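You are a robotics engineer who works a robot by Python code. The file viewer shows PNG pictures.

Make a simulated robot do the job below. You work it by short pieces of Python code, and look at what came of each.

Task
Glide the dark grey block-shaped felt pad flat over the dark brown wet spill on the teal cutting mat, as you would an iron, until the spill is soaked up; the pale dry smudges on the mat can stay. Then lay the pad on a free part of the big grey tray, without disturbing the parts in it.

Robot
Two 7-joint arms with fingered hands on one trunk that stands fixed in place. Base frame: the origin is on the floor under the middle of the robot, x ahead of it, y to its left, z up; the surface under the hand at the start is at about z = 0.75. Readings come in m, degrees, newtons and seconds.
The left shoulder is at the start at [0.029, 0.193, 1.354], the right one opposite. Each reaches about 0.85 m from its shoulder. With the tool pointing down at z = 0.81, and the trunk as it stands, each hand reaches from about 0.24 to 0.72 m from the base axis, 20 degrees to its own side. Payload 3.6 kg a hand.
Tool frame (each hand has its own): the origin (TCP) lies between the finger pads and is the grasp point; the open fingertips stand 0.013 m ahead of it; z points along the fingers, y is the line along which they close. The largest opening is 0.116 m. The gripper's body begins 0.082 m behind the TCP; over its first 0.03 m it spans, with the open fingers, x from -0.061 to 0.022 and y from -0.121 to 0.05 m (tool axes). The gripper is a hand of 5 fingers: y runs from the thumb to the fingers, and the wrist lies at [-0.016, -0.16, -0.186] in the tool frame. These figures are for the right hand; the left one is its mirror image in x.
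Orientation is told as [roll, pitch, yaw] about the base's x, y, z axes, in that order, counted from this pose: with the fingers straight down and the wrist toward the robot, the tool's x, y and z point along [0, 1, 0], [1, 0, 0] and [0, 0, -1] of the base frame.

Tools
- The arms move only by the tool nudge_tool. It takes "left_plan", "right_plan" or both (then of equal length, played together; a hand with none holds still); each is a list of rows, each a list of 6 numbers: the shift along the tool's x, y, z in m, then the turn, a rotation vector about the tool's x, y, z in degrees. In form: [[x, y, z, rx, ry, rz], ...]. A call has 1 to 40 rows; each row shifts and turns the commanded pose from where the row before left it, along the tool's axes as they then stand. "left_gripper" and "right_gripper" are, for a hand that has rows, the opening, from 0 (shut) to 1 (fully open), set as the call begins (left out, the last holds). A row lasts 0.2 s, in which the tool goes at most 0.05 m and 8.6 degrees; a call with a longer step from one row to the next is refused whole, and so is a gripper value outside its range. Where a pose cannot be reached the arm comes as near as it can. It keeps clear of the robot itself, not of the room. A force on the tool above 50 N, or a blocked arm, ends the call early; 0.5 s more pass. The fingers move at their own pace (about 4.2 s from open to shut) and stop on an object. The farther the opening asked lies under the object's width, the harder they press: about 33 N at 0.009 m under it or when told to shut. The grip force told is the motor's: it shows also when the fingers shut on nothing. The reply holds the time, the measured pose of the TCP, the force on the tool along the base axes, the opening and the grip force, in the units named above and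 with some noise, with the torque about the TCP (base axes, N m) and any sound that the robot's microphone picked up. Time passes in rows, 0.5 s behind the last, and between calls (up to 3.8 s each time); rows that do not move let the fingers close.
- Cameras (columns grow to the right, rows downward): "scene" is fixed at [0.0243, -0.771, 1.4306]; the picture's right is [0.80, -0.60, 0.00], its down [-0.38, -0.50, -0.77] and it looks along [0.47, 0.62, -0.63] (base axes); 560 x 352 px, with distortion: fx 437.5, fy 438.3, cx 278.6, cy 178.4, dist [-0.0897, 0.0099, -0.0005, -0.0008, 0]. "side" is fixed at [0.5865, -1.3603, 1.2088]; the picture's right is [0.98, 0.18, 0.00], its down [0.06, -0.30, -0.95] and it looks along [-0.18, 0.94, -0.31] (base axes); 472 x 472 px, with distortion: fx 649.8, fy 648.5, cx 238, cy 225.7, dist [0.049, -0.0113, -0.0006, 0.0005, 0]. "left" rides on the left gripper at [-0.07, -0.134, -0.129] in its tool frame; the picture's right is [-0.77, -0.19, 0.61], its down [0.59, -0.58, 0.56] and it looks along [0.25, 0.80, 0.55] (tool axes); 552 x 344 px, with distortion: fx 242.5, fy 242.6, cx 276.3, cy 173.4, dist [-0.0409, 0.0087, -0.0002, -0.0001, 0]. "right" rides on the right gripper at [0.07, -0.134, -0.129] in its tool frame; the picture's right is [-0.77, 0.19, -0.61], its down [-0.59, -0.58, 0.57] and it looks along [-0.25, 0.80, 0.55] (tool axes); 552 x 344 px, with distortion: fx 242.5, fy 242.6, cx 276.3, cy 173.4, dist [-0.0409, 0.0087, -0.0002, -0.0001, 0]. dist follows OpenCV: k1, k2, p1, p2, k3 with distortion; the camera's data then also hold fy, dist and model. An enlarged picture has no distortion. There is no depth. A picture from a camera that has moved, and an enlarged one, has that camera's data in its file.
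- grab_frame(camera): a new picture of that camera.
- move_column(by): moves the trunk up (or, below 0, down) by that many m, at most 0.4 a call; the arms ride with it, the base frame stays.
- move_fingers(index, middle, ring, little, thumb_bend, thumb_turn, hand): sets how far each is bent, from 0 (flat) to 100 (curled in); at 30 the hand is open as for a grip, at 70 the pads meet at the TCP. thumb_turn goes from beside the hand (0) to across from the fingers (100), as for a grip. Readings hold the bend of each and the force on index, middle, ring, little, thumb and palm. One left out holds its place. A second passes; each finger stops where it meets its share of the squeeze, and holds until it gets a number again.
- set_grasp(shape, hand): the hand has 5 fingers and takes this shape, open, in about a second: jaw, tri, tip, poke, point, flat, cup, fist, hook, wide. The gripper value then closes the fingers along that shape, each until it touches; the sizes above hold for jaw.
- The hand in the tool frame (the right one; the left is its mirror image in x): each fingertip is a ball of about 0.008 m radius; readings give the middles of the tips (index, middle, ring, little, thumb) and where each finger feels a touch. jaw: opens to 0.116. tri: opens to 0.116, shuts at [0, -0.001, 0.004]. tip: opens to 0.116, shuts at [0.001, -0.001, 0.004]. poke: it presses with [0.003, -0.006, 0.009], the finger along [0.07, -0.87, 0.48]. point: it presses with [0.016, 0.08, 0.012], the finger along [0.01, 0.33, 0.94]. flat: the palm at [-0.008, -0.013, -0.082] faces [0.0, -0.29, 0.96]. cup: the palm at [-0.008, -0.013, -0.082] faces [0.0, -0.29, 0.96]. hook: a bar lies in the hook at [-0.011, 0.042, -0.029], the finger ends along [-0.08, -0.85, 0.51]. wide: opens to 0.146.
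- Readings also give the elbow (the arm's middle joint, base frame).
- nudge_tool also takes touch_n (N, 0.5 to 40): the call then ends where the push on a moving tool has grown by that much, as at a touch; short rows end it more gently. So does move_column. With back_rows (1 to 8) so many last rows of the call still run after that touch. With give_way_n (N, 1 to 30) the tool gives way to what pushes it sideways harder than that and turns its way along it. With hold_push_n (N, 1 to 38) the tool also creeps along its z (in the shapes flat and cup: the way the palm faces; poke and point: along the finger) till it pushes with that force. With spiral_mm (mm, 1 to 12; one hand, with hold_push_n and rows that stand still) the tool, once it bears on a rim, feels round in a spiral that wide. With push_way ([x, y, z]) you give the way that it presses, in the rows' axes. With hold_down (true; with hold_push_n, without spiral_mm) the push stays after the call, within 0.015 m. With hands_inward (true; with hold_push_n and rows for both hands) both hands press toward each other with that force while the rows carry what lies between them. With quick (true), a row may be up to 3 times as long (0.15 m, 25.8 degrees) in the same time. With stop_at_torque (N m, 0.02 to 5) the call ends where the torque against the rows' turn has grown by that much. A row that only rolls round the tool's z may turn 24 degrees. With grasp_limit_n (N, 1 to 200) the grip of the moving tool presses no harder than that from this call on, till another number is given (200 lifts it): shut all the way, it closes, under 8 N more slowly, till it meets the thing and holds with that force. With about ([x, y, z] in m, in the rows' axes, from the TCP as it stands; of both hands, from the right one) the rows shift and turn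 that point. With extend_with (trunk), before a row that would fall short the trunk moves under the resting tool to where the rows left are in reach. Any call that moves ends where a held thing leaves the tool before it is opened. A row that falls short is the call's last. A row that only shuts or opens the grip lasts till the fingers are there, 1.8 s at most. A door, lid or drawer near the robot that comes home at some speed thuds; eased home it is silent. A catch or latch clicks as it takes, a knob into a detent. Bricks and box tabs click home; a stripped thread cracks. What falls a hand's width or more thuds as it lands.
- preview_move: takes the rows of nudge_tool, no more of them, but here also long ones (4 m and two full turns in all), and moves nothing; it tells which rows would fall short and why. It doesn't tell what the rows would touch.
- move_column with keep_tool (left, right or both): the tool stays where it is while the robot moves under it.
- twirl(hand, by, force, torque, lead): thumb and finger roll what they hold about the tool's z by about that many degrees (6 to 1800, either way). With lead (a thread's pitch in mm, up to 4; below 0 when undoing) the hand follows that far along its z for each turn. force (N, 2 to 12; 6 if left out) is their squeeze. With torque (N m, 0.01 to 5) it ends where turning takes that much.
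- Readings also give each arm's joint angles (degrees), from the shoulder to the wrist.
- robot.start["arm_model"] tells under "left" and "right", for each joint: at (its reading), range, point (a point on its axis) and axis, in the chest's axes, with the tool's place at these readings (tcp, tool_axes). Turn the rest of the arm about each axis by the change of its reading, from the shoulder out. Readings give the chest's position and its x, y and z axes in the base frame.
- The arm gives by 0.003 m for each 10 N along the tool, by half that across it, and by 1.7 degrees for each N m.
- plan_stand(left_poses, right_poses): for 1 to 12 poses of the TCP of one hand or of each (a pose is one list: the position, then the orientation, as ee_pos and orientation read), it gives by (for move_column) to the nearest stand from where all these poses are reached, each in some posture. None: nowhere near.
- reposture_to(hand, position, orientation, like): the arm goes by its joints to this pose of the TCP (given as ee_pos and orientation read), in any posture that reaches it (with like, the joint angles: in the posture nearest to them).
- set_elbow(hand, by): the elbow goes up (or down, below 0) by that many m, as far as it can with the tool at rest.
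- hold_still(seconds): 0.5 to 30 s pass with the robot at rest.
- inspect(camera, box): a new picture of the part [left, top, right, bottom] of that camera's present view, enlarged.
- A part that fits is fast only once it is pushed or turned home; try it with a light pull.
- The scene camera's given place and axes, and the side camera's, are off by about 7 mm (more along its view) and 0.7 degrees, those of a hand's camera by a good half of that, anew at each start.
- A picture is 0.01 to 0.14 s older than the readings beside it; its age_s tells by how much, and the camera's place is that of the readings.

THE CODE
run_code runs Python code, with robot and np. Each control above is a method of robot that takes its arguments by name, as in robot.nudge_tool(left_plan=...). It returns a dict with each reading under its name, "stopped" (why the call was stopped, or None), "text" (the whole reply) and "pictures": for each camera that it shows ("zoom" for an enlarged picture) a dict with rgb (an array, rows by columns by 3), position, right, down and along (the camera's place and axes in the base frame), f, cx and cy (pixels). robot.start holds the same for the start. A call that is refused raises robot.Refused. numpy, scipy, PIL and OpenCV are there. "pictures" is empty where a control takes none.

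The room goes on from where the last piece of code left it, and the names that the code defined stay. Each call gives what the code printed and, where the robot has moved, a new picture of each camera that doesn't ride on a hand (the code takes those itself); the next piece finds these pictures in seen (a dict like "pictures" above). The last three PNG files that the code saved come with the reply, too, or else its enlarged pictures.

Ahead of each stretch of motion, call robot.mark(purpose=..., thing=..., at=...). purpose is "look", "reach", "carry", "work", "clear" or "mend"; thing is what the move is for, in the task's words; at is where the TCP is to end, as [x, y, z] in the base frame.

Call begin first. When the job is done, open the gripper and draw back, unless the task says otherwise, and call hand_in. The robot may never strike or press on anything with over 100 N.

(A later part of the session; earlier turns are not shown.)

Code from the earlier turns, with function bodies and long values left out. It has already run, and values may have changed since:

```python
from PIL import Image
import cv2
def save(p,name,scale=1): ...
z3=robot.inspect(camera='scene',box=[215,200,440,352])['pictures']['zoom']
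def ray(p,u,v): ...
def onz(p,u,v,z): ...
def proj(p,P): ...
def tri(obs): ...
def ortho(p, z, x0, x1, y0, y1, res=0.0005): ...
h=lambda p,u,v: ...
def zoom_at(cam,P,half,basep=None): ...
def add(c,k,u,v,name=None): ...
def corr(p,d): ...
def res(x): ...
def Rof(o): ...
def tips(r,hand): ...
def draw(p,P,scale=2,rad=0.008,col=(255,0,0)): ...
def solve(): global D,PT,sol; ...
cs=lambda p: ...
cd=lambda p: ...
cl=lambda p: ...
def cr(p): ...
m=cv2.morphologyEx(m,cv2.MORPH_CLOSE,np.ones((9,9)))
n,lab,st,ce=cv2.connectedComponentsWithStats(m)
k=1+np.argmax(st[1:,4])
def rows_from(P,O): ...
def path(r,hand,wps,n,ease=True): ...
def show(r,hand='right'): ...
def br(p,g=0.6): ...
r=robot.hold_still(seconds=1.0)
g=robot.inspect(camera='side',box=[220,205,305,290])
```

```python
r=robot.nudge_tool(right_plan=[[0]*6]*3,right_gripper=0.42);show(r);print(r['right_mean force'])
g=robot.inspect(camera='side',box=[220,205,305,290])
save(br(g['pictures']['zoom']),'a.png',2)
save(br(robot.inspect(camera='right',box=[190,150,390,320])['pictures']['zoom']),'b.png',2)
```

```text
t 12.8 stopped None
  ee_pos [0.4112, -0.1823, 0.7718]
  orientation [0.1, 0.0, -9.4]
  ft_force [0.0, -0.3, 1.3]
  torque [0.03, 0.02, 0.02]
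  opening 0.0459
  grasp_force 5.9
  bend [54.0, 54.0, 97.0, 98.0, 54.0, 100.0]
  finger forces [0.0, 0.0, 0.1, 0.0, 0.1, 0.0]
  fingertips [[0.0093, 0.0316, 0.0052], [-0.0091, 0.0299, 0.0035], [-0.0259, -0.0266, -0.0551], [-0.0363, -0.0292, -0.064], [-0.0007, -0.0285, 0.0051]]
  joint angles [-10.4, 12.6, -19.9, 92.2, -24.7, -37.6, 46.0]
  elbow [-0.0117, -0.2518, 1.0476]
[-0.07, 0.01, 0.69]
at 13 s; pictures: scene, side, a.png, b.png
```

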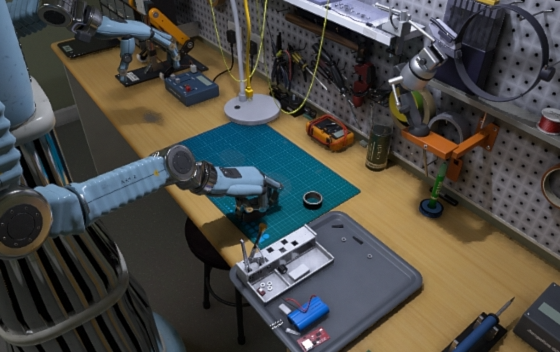

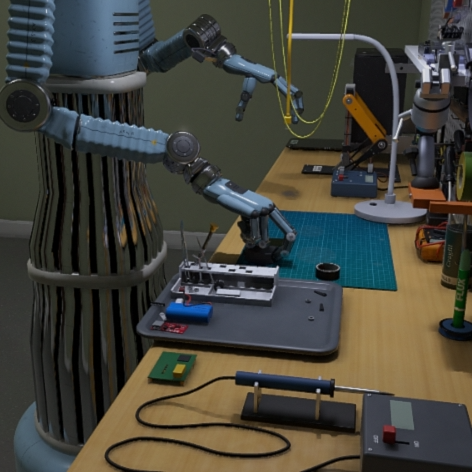

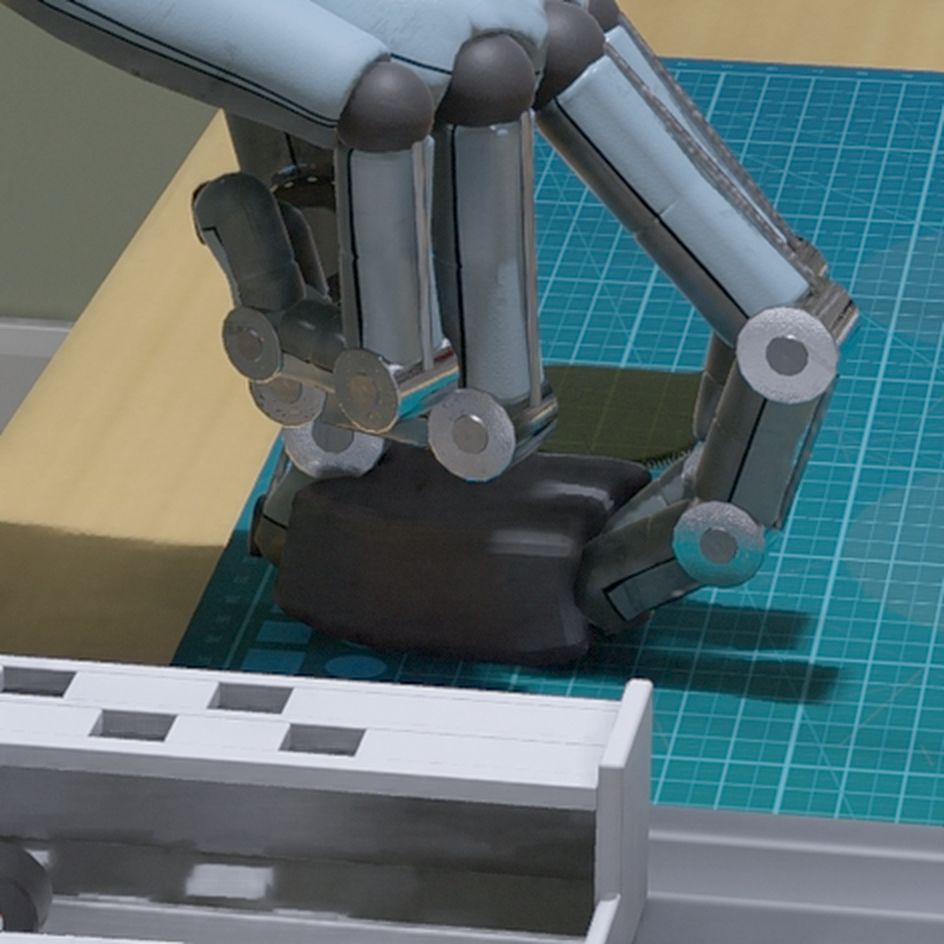

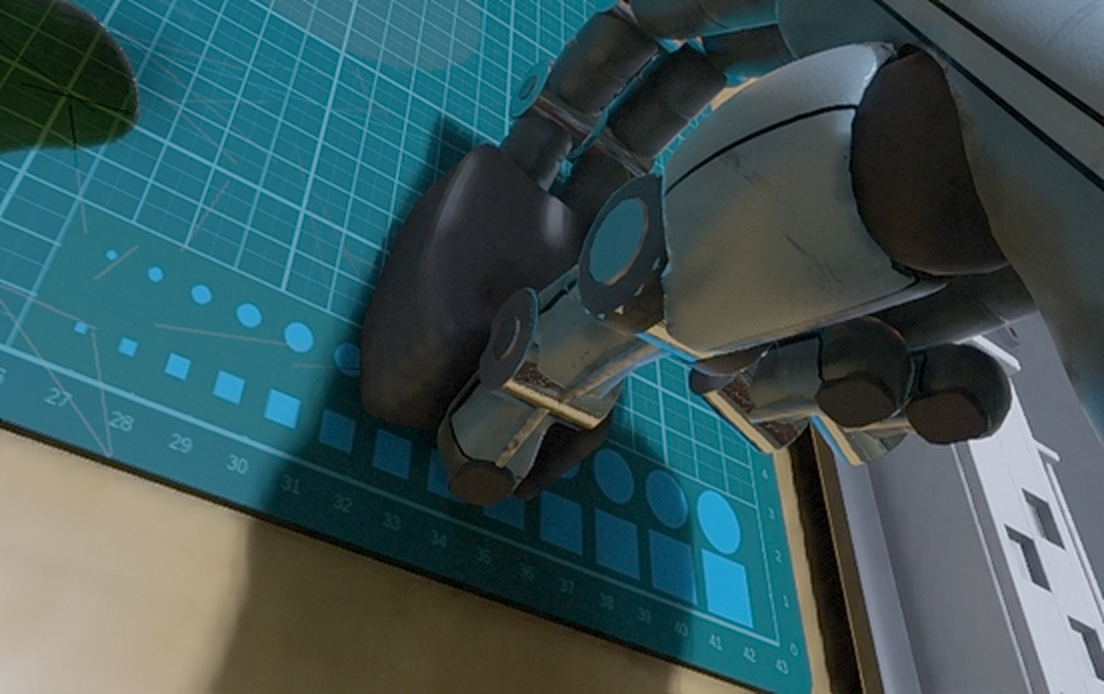

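```python
robot.mark(purpose='work',thing='felt pad over the dark brown wet spill',at=[0.414,-0.13,0.7698])
r=robot.nudge_tool(right_plan=path(r,'right',[[.414,-.13,.7695,0,0,-9.4]],6)+[[0]*6]*2);show(r);print(r.get('right_mean force'))
def look(r):
    P=np.array(r['right_ee_pos'])
    save(br(zoom_at('side',P,48)),'a.png',2)
    p=robot.inspect(camera='right',box=[60,110,380,320])['pictures']['zoom'];save(br(p),'b.png',2);return p
look(r);
```

```text
t 14.6 stopped None
  ee_pos [0.4144, -0.1312, 0.7702]
  orientation [0.1, 0.0, -9.4]
  ft_force [0.3, -0.9, 0.3]
  torque [0.01, -0.03, 0.03]
  opening 0.0467
  grasp_force 1.1
  bend [54.0, 54.0, 96.0, 97.0, 54.0, 100.0]
  finger forces [0.1, 0.0, 0.1, 0.1, 0.1, 0.1]
  fingertips [[0.0093, 0.0316, 0.0052], [-0.0096, 0.0304, 0.0036], [-0.0247, -0.0269, -0.0546], [-0.0374, -0.0285, -0.0618], [0.0003, -0.0307, 0.0052]]
  joint angles [-6.8, 11.5, -28.7, 90.0, -33.0, -43.3, 57.1]
  elbow [0.0044, -0.2415, 1.0442]
[-0.01, -0.83, 1.23]
at 15 s; pictures: scene, side, a.png, b.png
```

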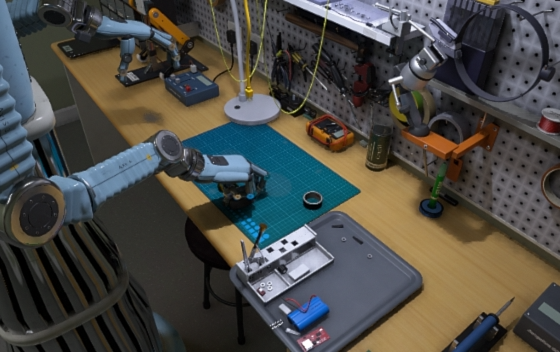

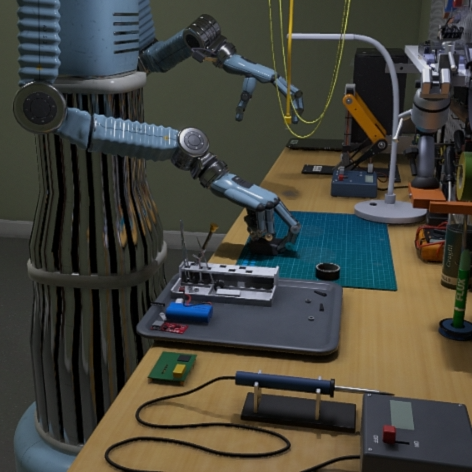

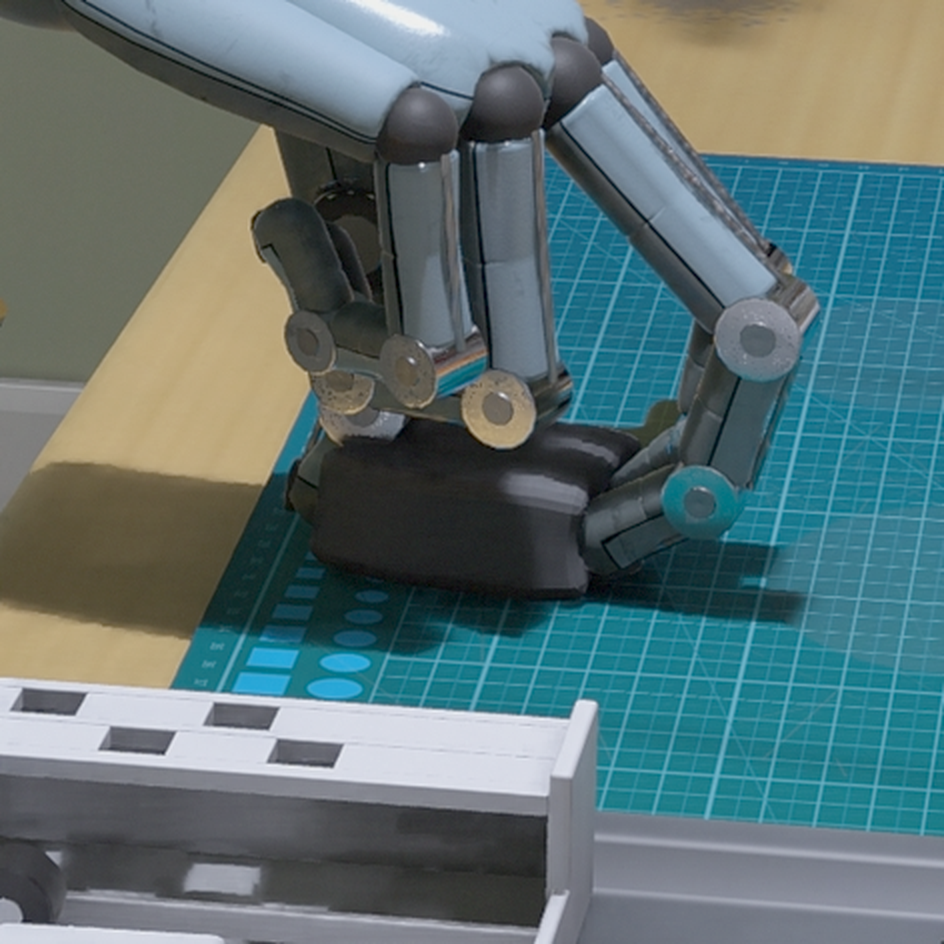

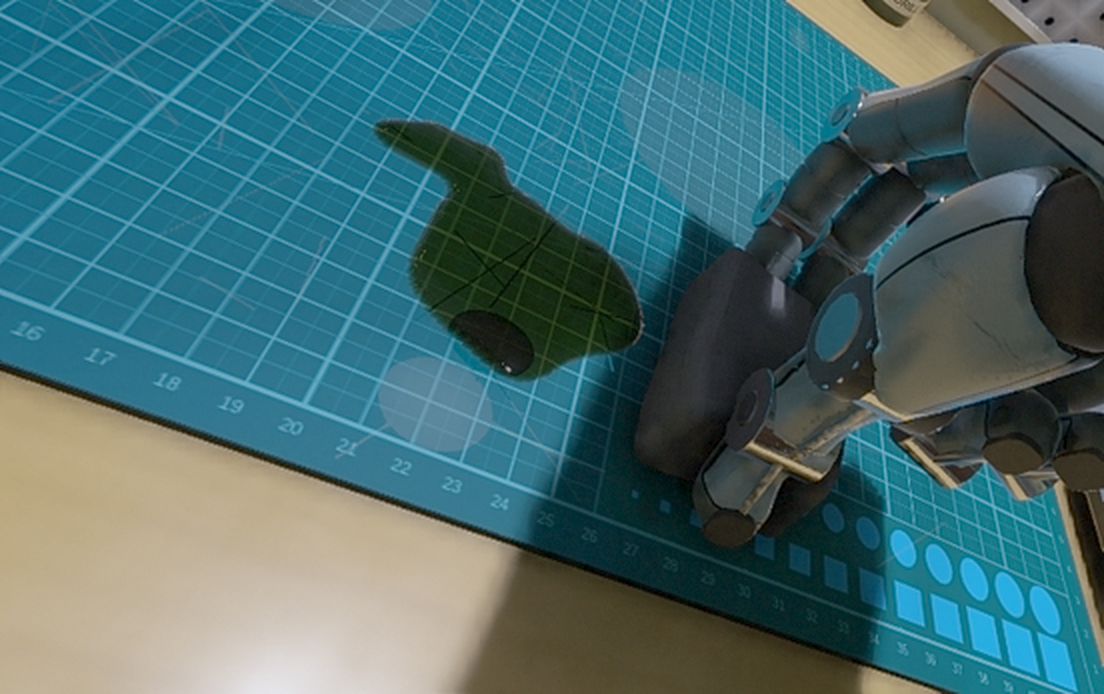

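```python
robot.mark(purpose='work',thing='felt pad over the dark brown wet spill',at=[0.437,-0.14,0.768])
cmd={'right_ee_pos':[.414,-.13,.7695],'right_orientation':[0,0,-9.4]}
zz=0.768
wp=[[.414,-.11,zz,0,0,-9.4],[.414,-.045,zz,0,0,-9.4],[.428,-.012,zz,0,0,-9.4],[.441,-.016,zz,0,0,-9.4],[.440,-.06,zz,0,0,-9.4],[.436,-.14,zz,0,0,-9.4]]
r=robot.nudge_tool(right_plan=path(cmd,'right',wp,38,ease=False)+[[0]*6]*2);show(r);print(r.get('right_mean force'))
cmd['right_ee_pos']=wp[-1][:3]
p=look(r)
```

```text
t 22.7 stopped None
  ee_pos [0.4367, -0.1399, 0.7684]
  orientation [0.1, 0.0, -9.8]
  ft_force [0.3, 1.0, 1.4]
  torque [0.01, 0.03, 0.01]
  opening 0.0468
  grasp_force 0.7
  bend [54.0, 54.0, 96.0, 97.0, 53.0, 100.0]
  finger forces [0.0, 0.1, 0.1, 0.0, 0.1, 0.0]
  fingertips [[0.0093, 0.0316, 0.0052], [-0.0096, 0.0304, 0.0036], [-0.0247, -0.0269, -0.0546], [-0.0374, -0.0285, -0.0618], [-0.0002, -0.0322, 0.005]]
  joint angles [1.1, 19.7, -37.6, 87.2, -29.5, -47.7, 68.6]
  elbow [0.0495, -0.2792, 1.0507]
[-0.17, 0.42, 1.59]
at 23 s; pictures: scene, side, a.png, b.png
```

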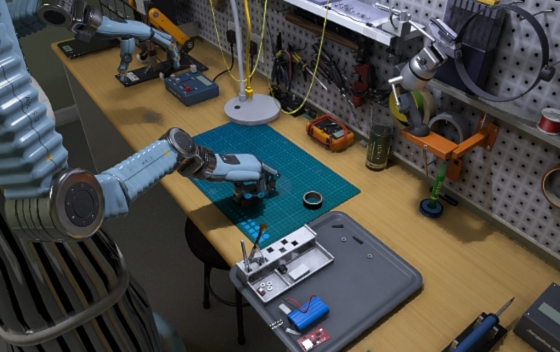

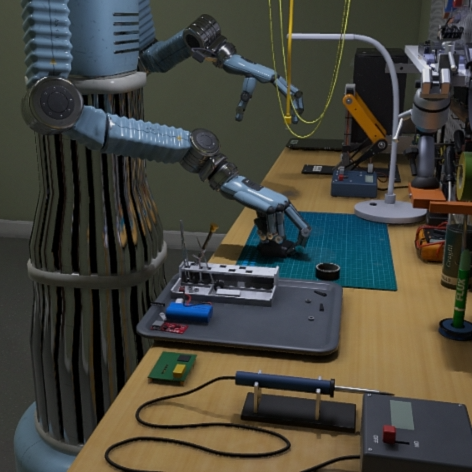

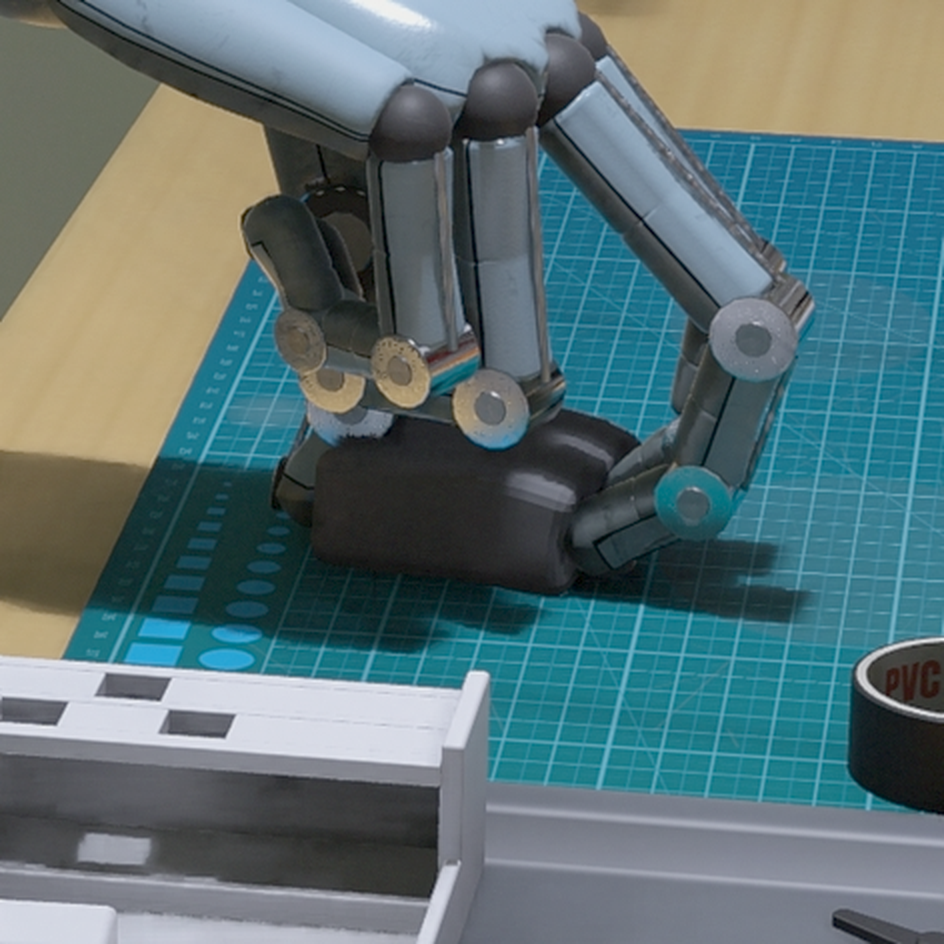

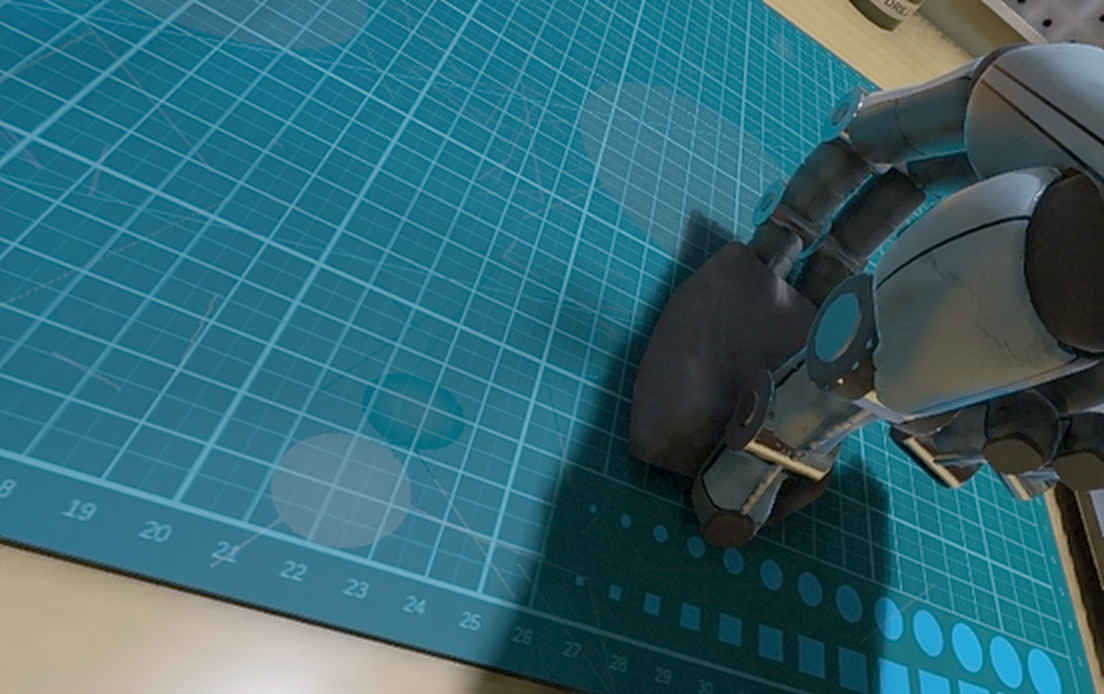

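```python
pa=robot.inspect(camera='right',box=[110,130,270,270])['pictures']['zoom']
save(br(pa,0.8),'a.png',2)
o=ortho(cr(br(p,0.8)),0.7522,0.37,0.49,-0.13,0.02,0.00025)
o_=o.copy()
cn,_=cv2.findContours((lab==k).astype(np.uint8) if not isinstance(k,str) else m,cv2.RETR_EXTERNAL,cv2.CHAIN_APPROX_NONE)
cv2.drawContours(o_,[c+[80,0] for c in cn],-1,(255,0,0),1)
Image.fromarray(np.hstack([o,o_])).save('b.png')
pl2=robot.grab_frame(camera='left')['pictures']['left']
zl2=zoom_at('left',[.427,-.05,.752],60,pl2)
if zl2: save(br(zl2,0.8),'c.png',2)
```

```text
at 23 s; pictures: a.png, b.png, c.png
```

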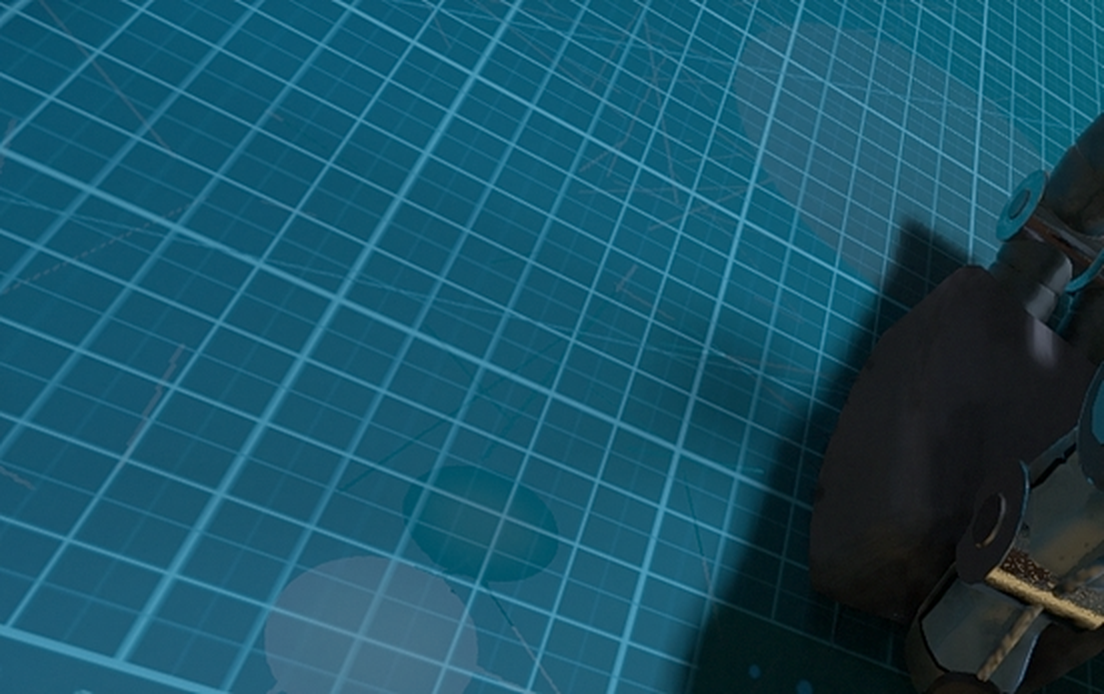

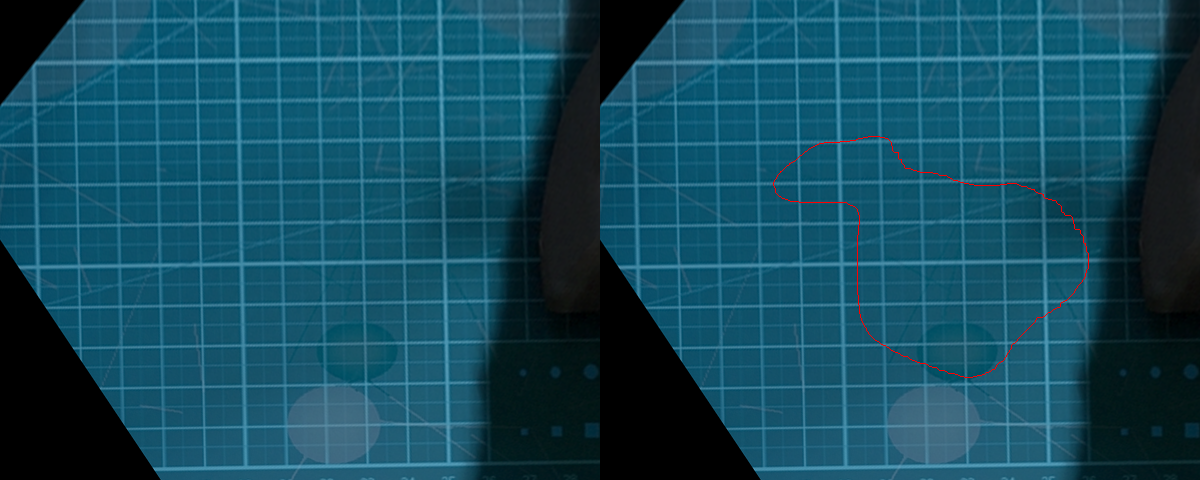

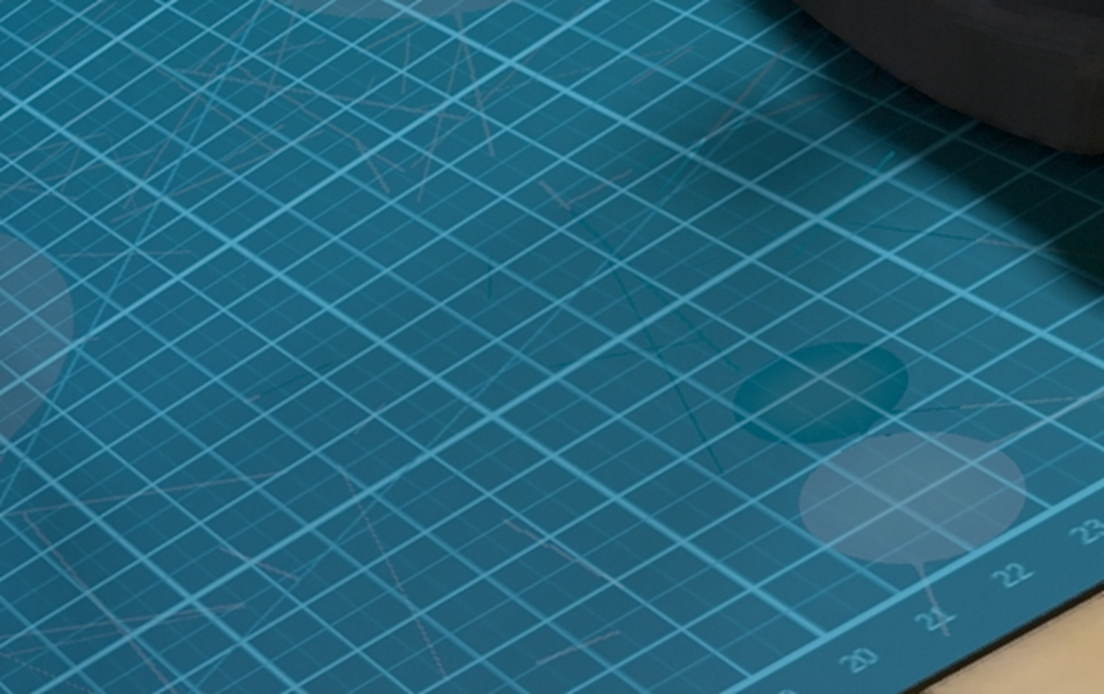

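```python
robot.mark(purpose='carry',thing='felt pad to the big grey tray',at=[0.46,-0.462,0.774])
r=robot.nudge_tool(right_plan=path(r,'right',[[.439,-.145,.795,0,0,-9],[.46,-.22,.84,0,0,-4]],7));show(r)
p=look(r)
save(br(robot.inspect(camera='scene',box=[190,140,310,230])['pictures']['zoom'],0.8),'c.png',2)
p=robot.inspect(camera='right',box=[0,120,360,344])['pictures']['zoom'];save(br(p),'b.png',2)
```

```text
t 24.6 stopped None
  ee_pos [0.4604, -0.2218, 0.8401]
  orientation [0.0, 0.1, -3.7]
  ft_force [-0.4, 0.5, -0.2]
  torque [0.02, 0.01, 0.02]
  opening 0.0468
  grasp_force 0.5
  bend [54.0, 54.0, 96.0, 97.0, 53.0, 100.0]
  finger forces [0.0, 0.0, 0.0, 0.1, 0.0, 0.0]
  fingertips [[0.0093, 0.0316, 0.0052], [-0.0096, 0.0304, 0.0036], [-0.0247, -0.0269, -0.0546], [-0.0374, -0.0285, -0.0618], [-0.0002, -0.0322, 0.005]]
  joint angles [2.7, 38.2, -33.9, 100.9, -6.8, -46.6, 57.1]
  elbow [0.0619, -0.3728, 1.103]
at 25 s; pictures: scene, side, a.png, c.png, b.png
```

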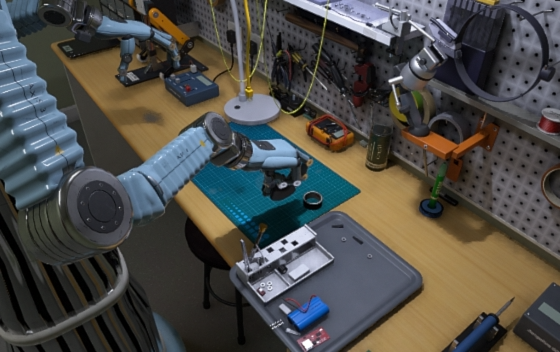

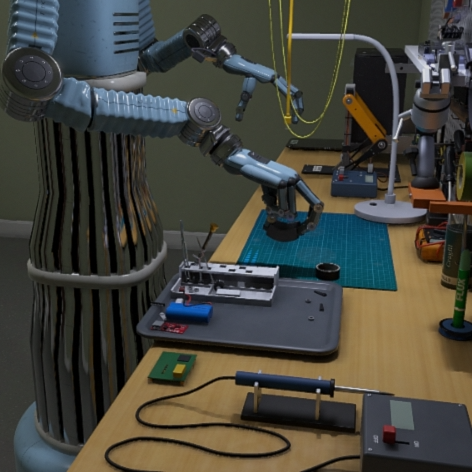

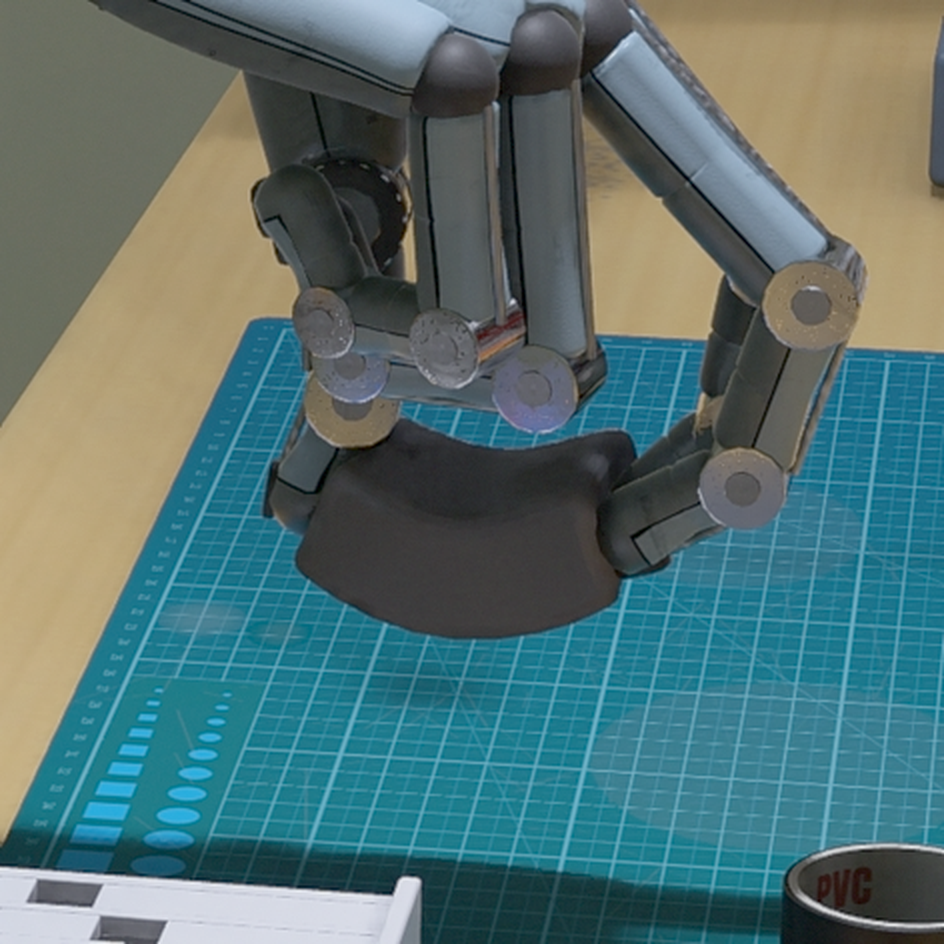

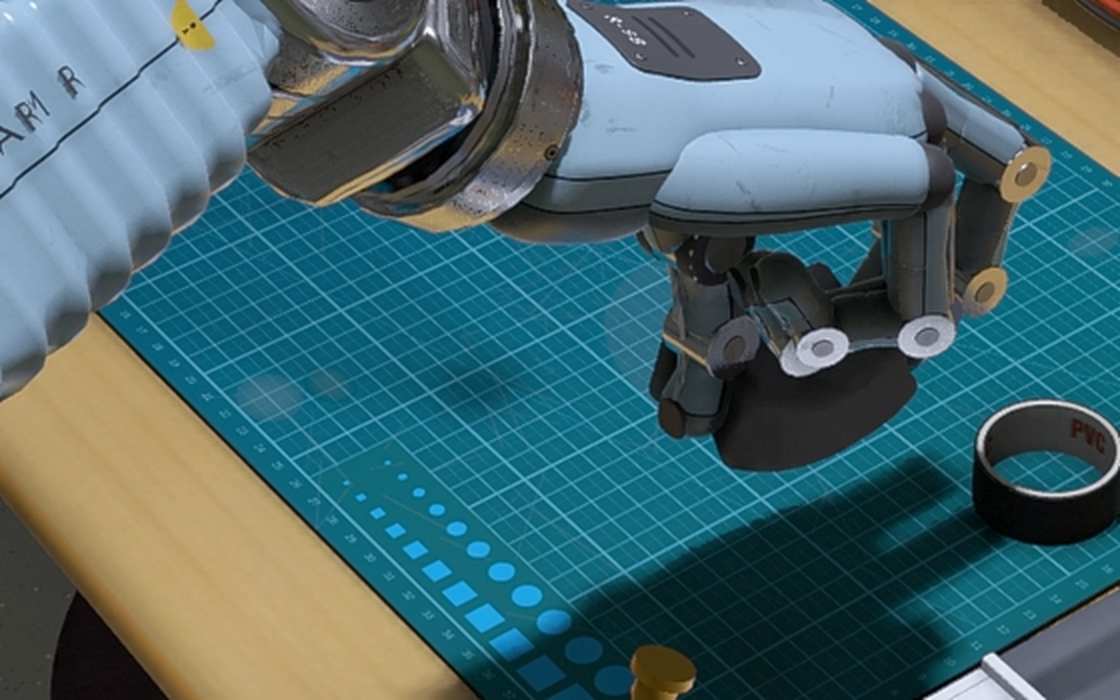

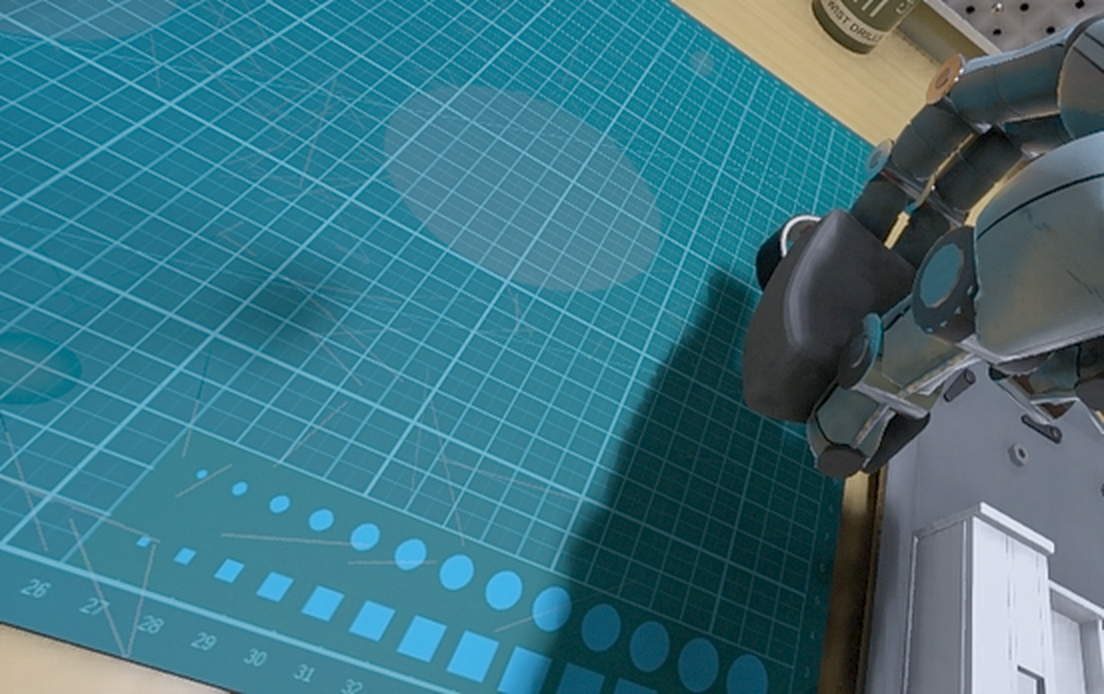

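```python
P=np.array(r['right_ee_pos'])
z=zoom_at('side',P,48)
Image.fromarray(draw(cd(br(z)),tips(r,'right')[[0,1,4]])).save('a.png')
o,d=ray(*h(cd(z),470,637));print(o+d*((P[1]-0.024)-o[1])/d[1])
save(br(robot.inspect(camera='right',box=[210,170,350,290])['pictures']['zoom']),'b.png',2)
```

```text
[ 0.46210051 -0.2458      0.81716983]
at 25 s; pictures: a.png, b.png
```

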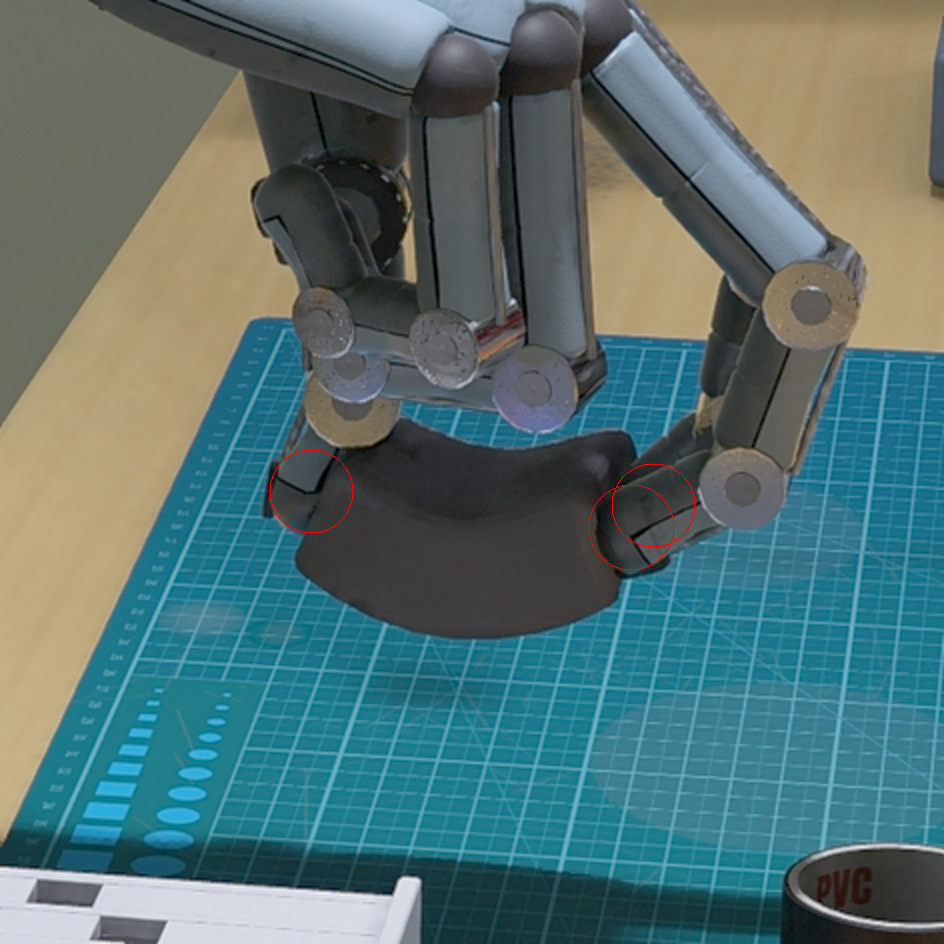

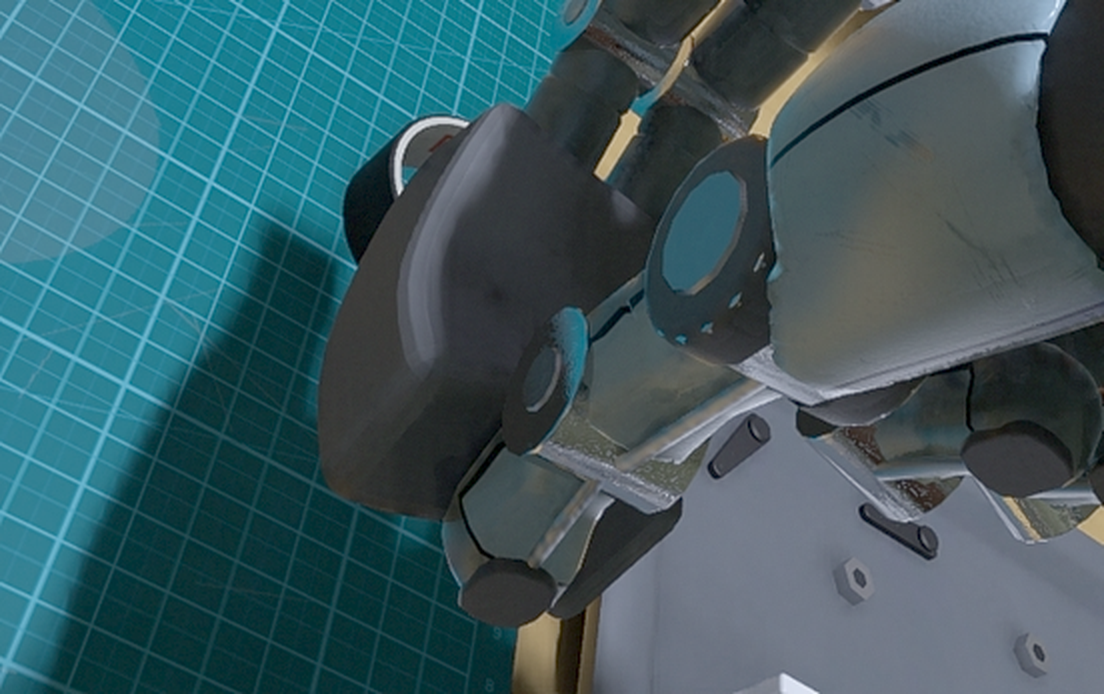

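```python
robot.mark(purpose='carry',thing='felt pad to a free part of the big grey tray',at=[0.456,-0.465,0.775])
r=robot.nudge_tool(right_plan=path(r,'right',[[.468,-.31,.85,0,0,0],[.465,-.425,.842,0,0,6],[.456,-.464,.805,0,0,8],[.456,-.465,.775,0,0,8]],17)+[[0]*6]*2);show(r);print(r.get('right_mean force'))
p=look(r)
save(br(robot.inspect(camera='scene',box=[225,190,430,352])['pictures']['zoom'],0.8),'c.png',2)
```

```text
t 28.5 stopped None
  ee_pos [0.4554, -0.4641, 0.7758]
  orientation [0.0, 0.0, 7.7]
  ft_force [0.0, 0.5, 1.0]
  torque [-0.02, -0.01, 0.0]
  opening 0.0471
  grasp_force 0.5
  bend [54.0, 54.0, 96.0, 97.0, 53.0, 100.0]
  finger forces [0.0, 0.1, 0.1, 0.1, 0.1, 0.0]
  fingertips [[0.0093, 0.0316, 0.0052], [-0.0096, 0.0304, 0.0036], [-0.0247, -0.0269, -0.0546], [-0.0374, -0.0285, -0.0618], [-0.0002, -0.0322, 0.005]]
  joint angles [18.8, 58.0, -62.1, 50.7, 23.7, 15.5, 51.5]
  elbow [0.121, -0.4372, 1.1842]
[-0.13, 0.17, 1.27]
at 29 s; pictures: scene, side, a.png, b.png, c.png
```

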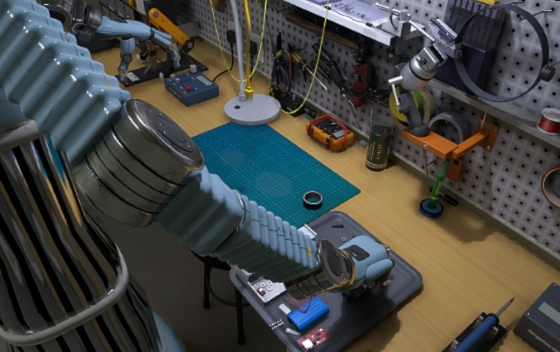

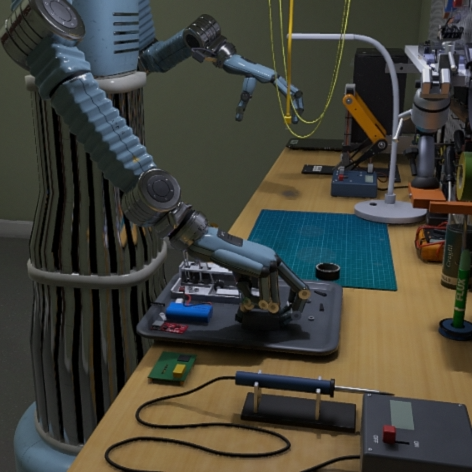

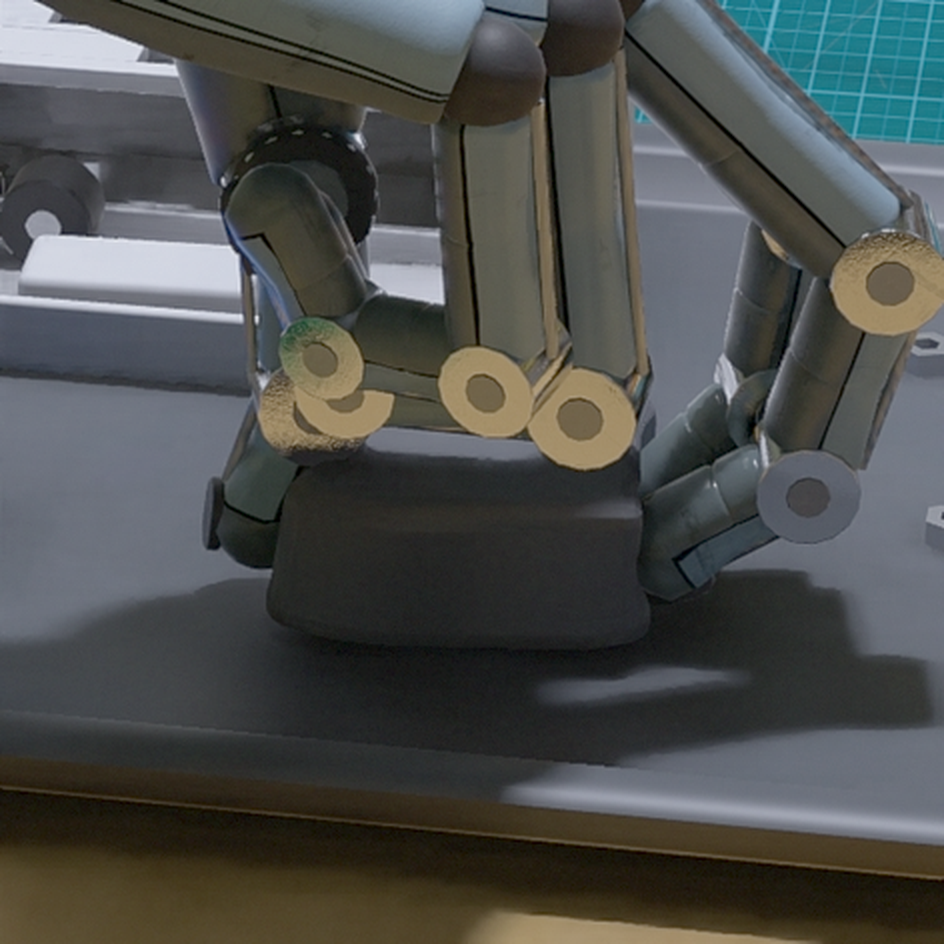

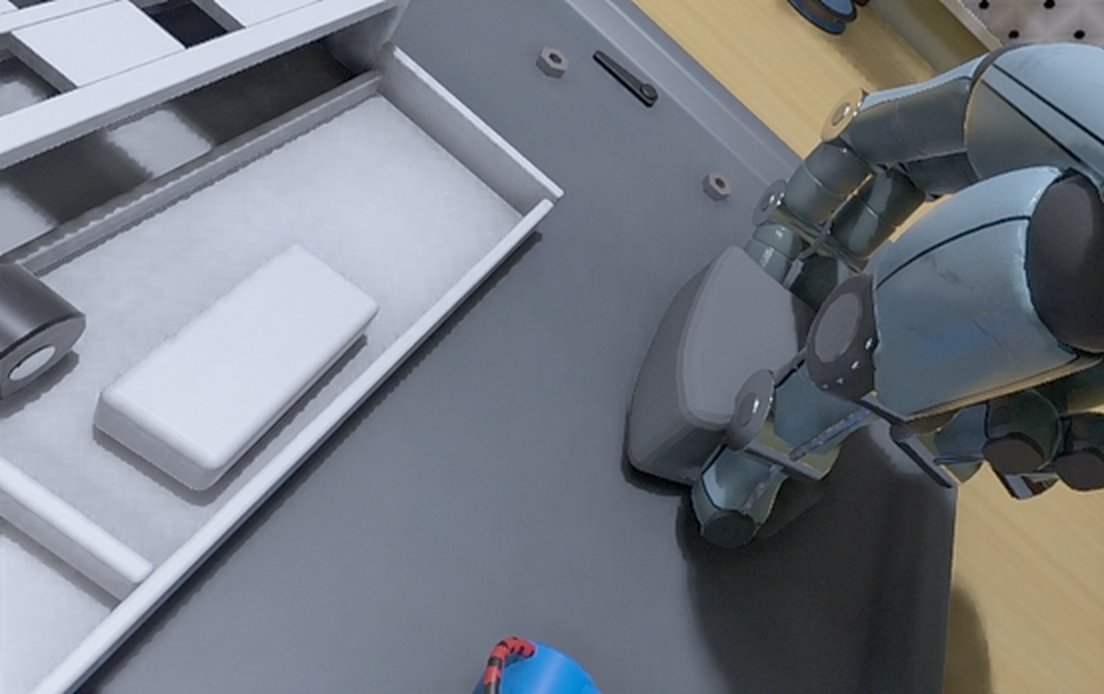

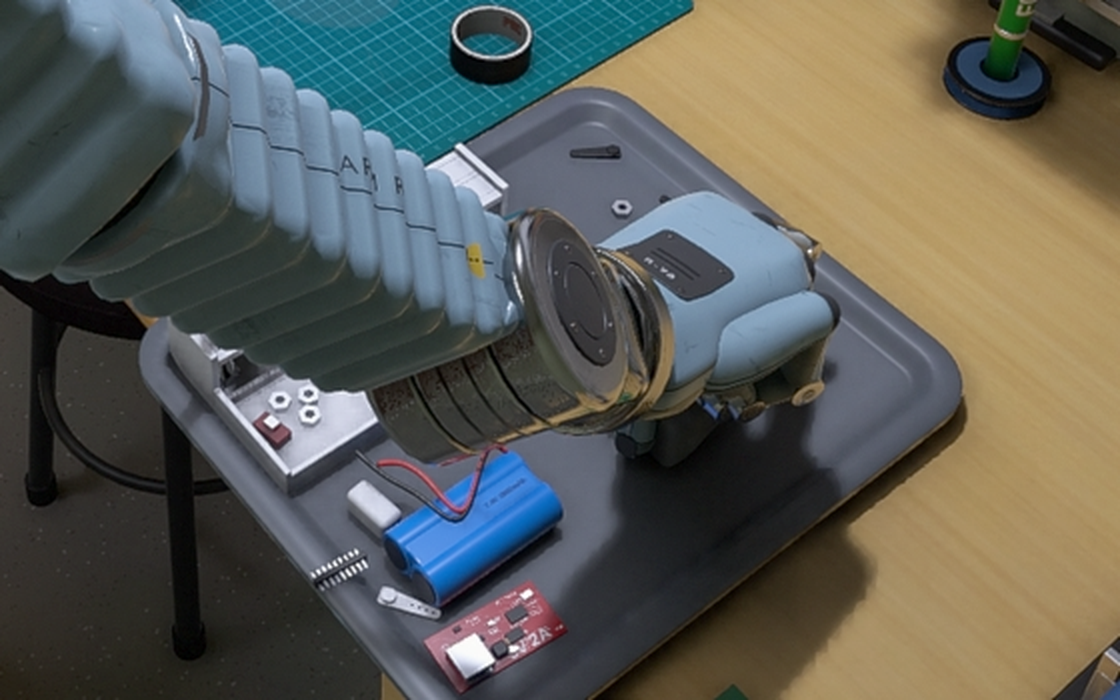

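```python
robot.mark(purpose='clear',thing='felt pad',at=[0.41,-0.46,0.95])
r=robot.nudge_tool(right_plan=[[0]*6],right_gripper=0.72);show(r)
if r['right_opening']>0.076:
    r=robot.nudge_tool(right_plan=path(r,'right',[[.4554,-.4641,.83,0,0,8],[.41,-.46,.95,0,0,5]],8),right_gripper=1.0);show(r)
e=robot.inspect(camera='scene',box=[215,200,440,352])['pictures']['zoom']
Image.fromarray(np.hstack([z3['rgb'],e['rgb']])).save('a.png')
save(br(robot.inspect(camera='side',box=[130,170,410,380])['pictures']['zoom'],0.8),'b.png',2)
save(br(robot.grab_frame(camera='right')['pictures']['right'],0.8),'c.png',2)
```

```text
t 29.5 stopped None
  ee_pos [0.4554, -0.464, 0.7754]
  orientation [0.0, 0.1, 7.7]
  ft_force [0.1, 0.0, 0.1]
  torque [-0.01, 0.0, 0.0]
  opening 0.0841
  grasp_force 0.0
  bend [41.0, 41.0, 95.0, 96.0, 41.0, 99.0]
  finger forces [0.1, 0.0, 0.2, 0.1, 0.0, 0.0]
  fingertips [[0.0103, 0.0506, 0.0051], [-0.0089, 0.0495, 0.0039], [-0.0259, -0.0271, -0.0507], [-0.0367, -0.0287, -0.0595], [-0.0002, -0.0511, 0.0041]]
  joint angles [18.8, 57.9, -62.1, 50.7, 23.7, 15.4, 51.4]
  elbow [0.121, -0.4372, 1.1842]
t 31.6 stopped None
  ee_pos [0.4094, -0.4605, 0.9492]
  orientation [-0.3, -0.1, 5.2]
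  ft_force [0.3, -0.8, -0.3]
  torque [-0.02, 0.0, 0.0]
  opening 0.1156
  grasp_force 0.1
  bend [30.0, 30.0, 95.0, 96.0, 27.0, 98.0]
  finger forces [0.0, 0.1, 0.0, 0.0, 0.1, 0.1]
  fingertips [[0.0103, 0.0659, 0.0053], [-0.0089, 0.0665, 0.0037], [-0.0259, -0.0271, -0.0507], [-0.0367, -0.0287, -0.0595], [0.0, -0.0677, 0.0042]]
  joint angles [-9.1, 86.7, -30.1, 99.0, 27.8, -5.6, 54.3]
  elbow [0.0271, -0.5041, 1.3178]
at 32 s; pictures: scene, side, a.png, b.png, c.png
```

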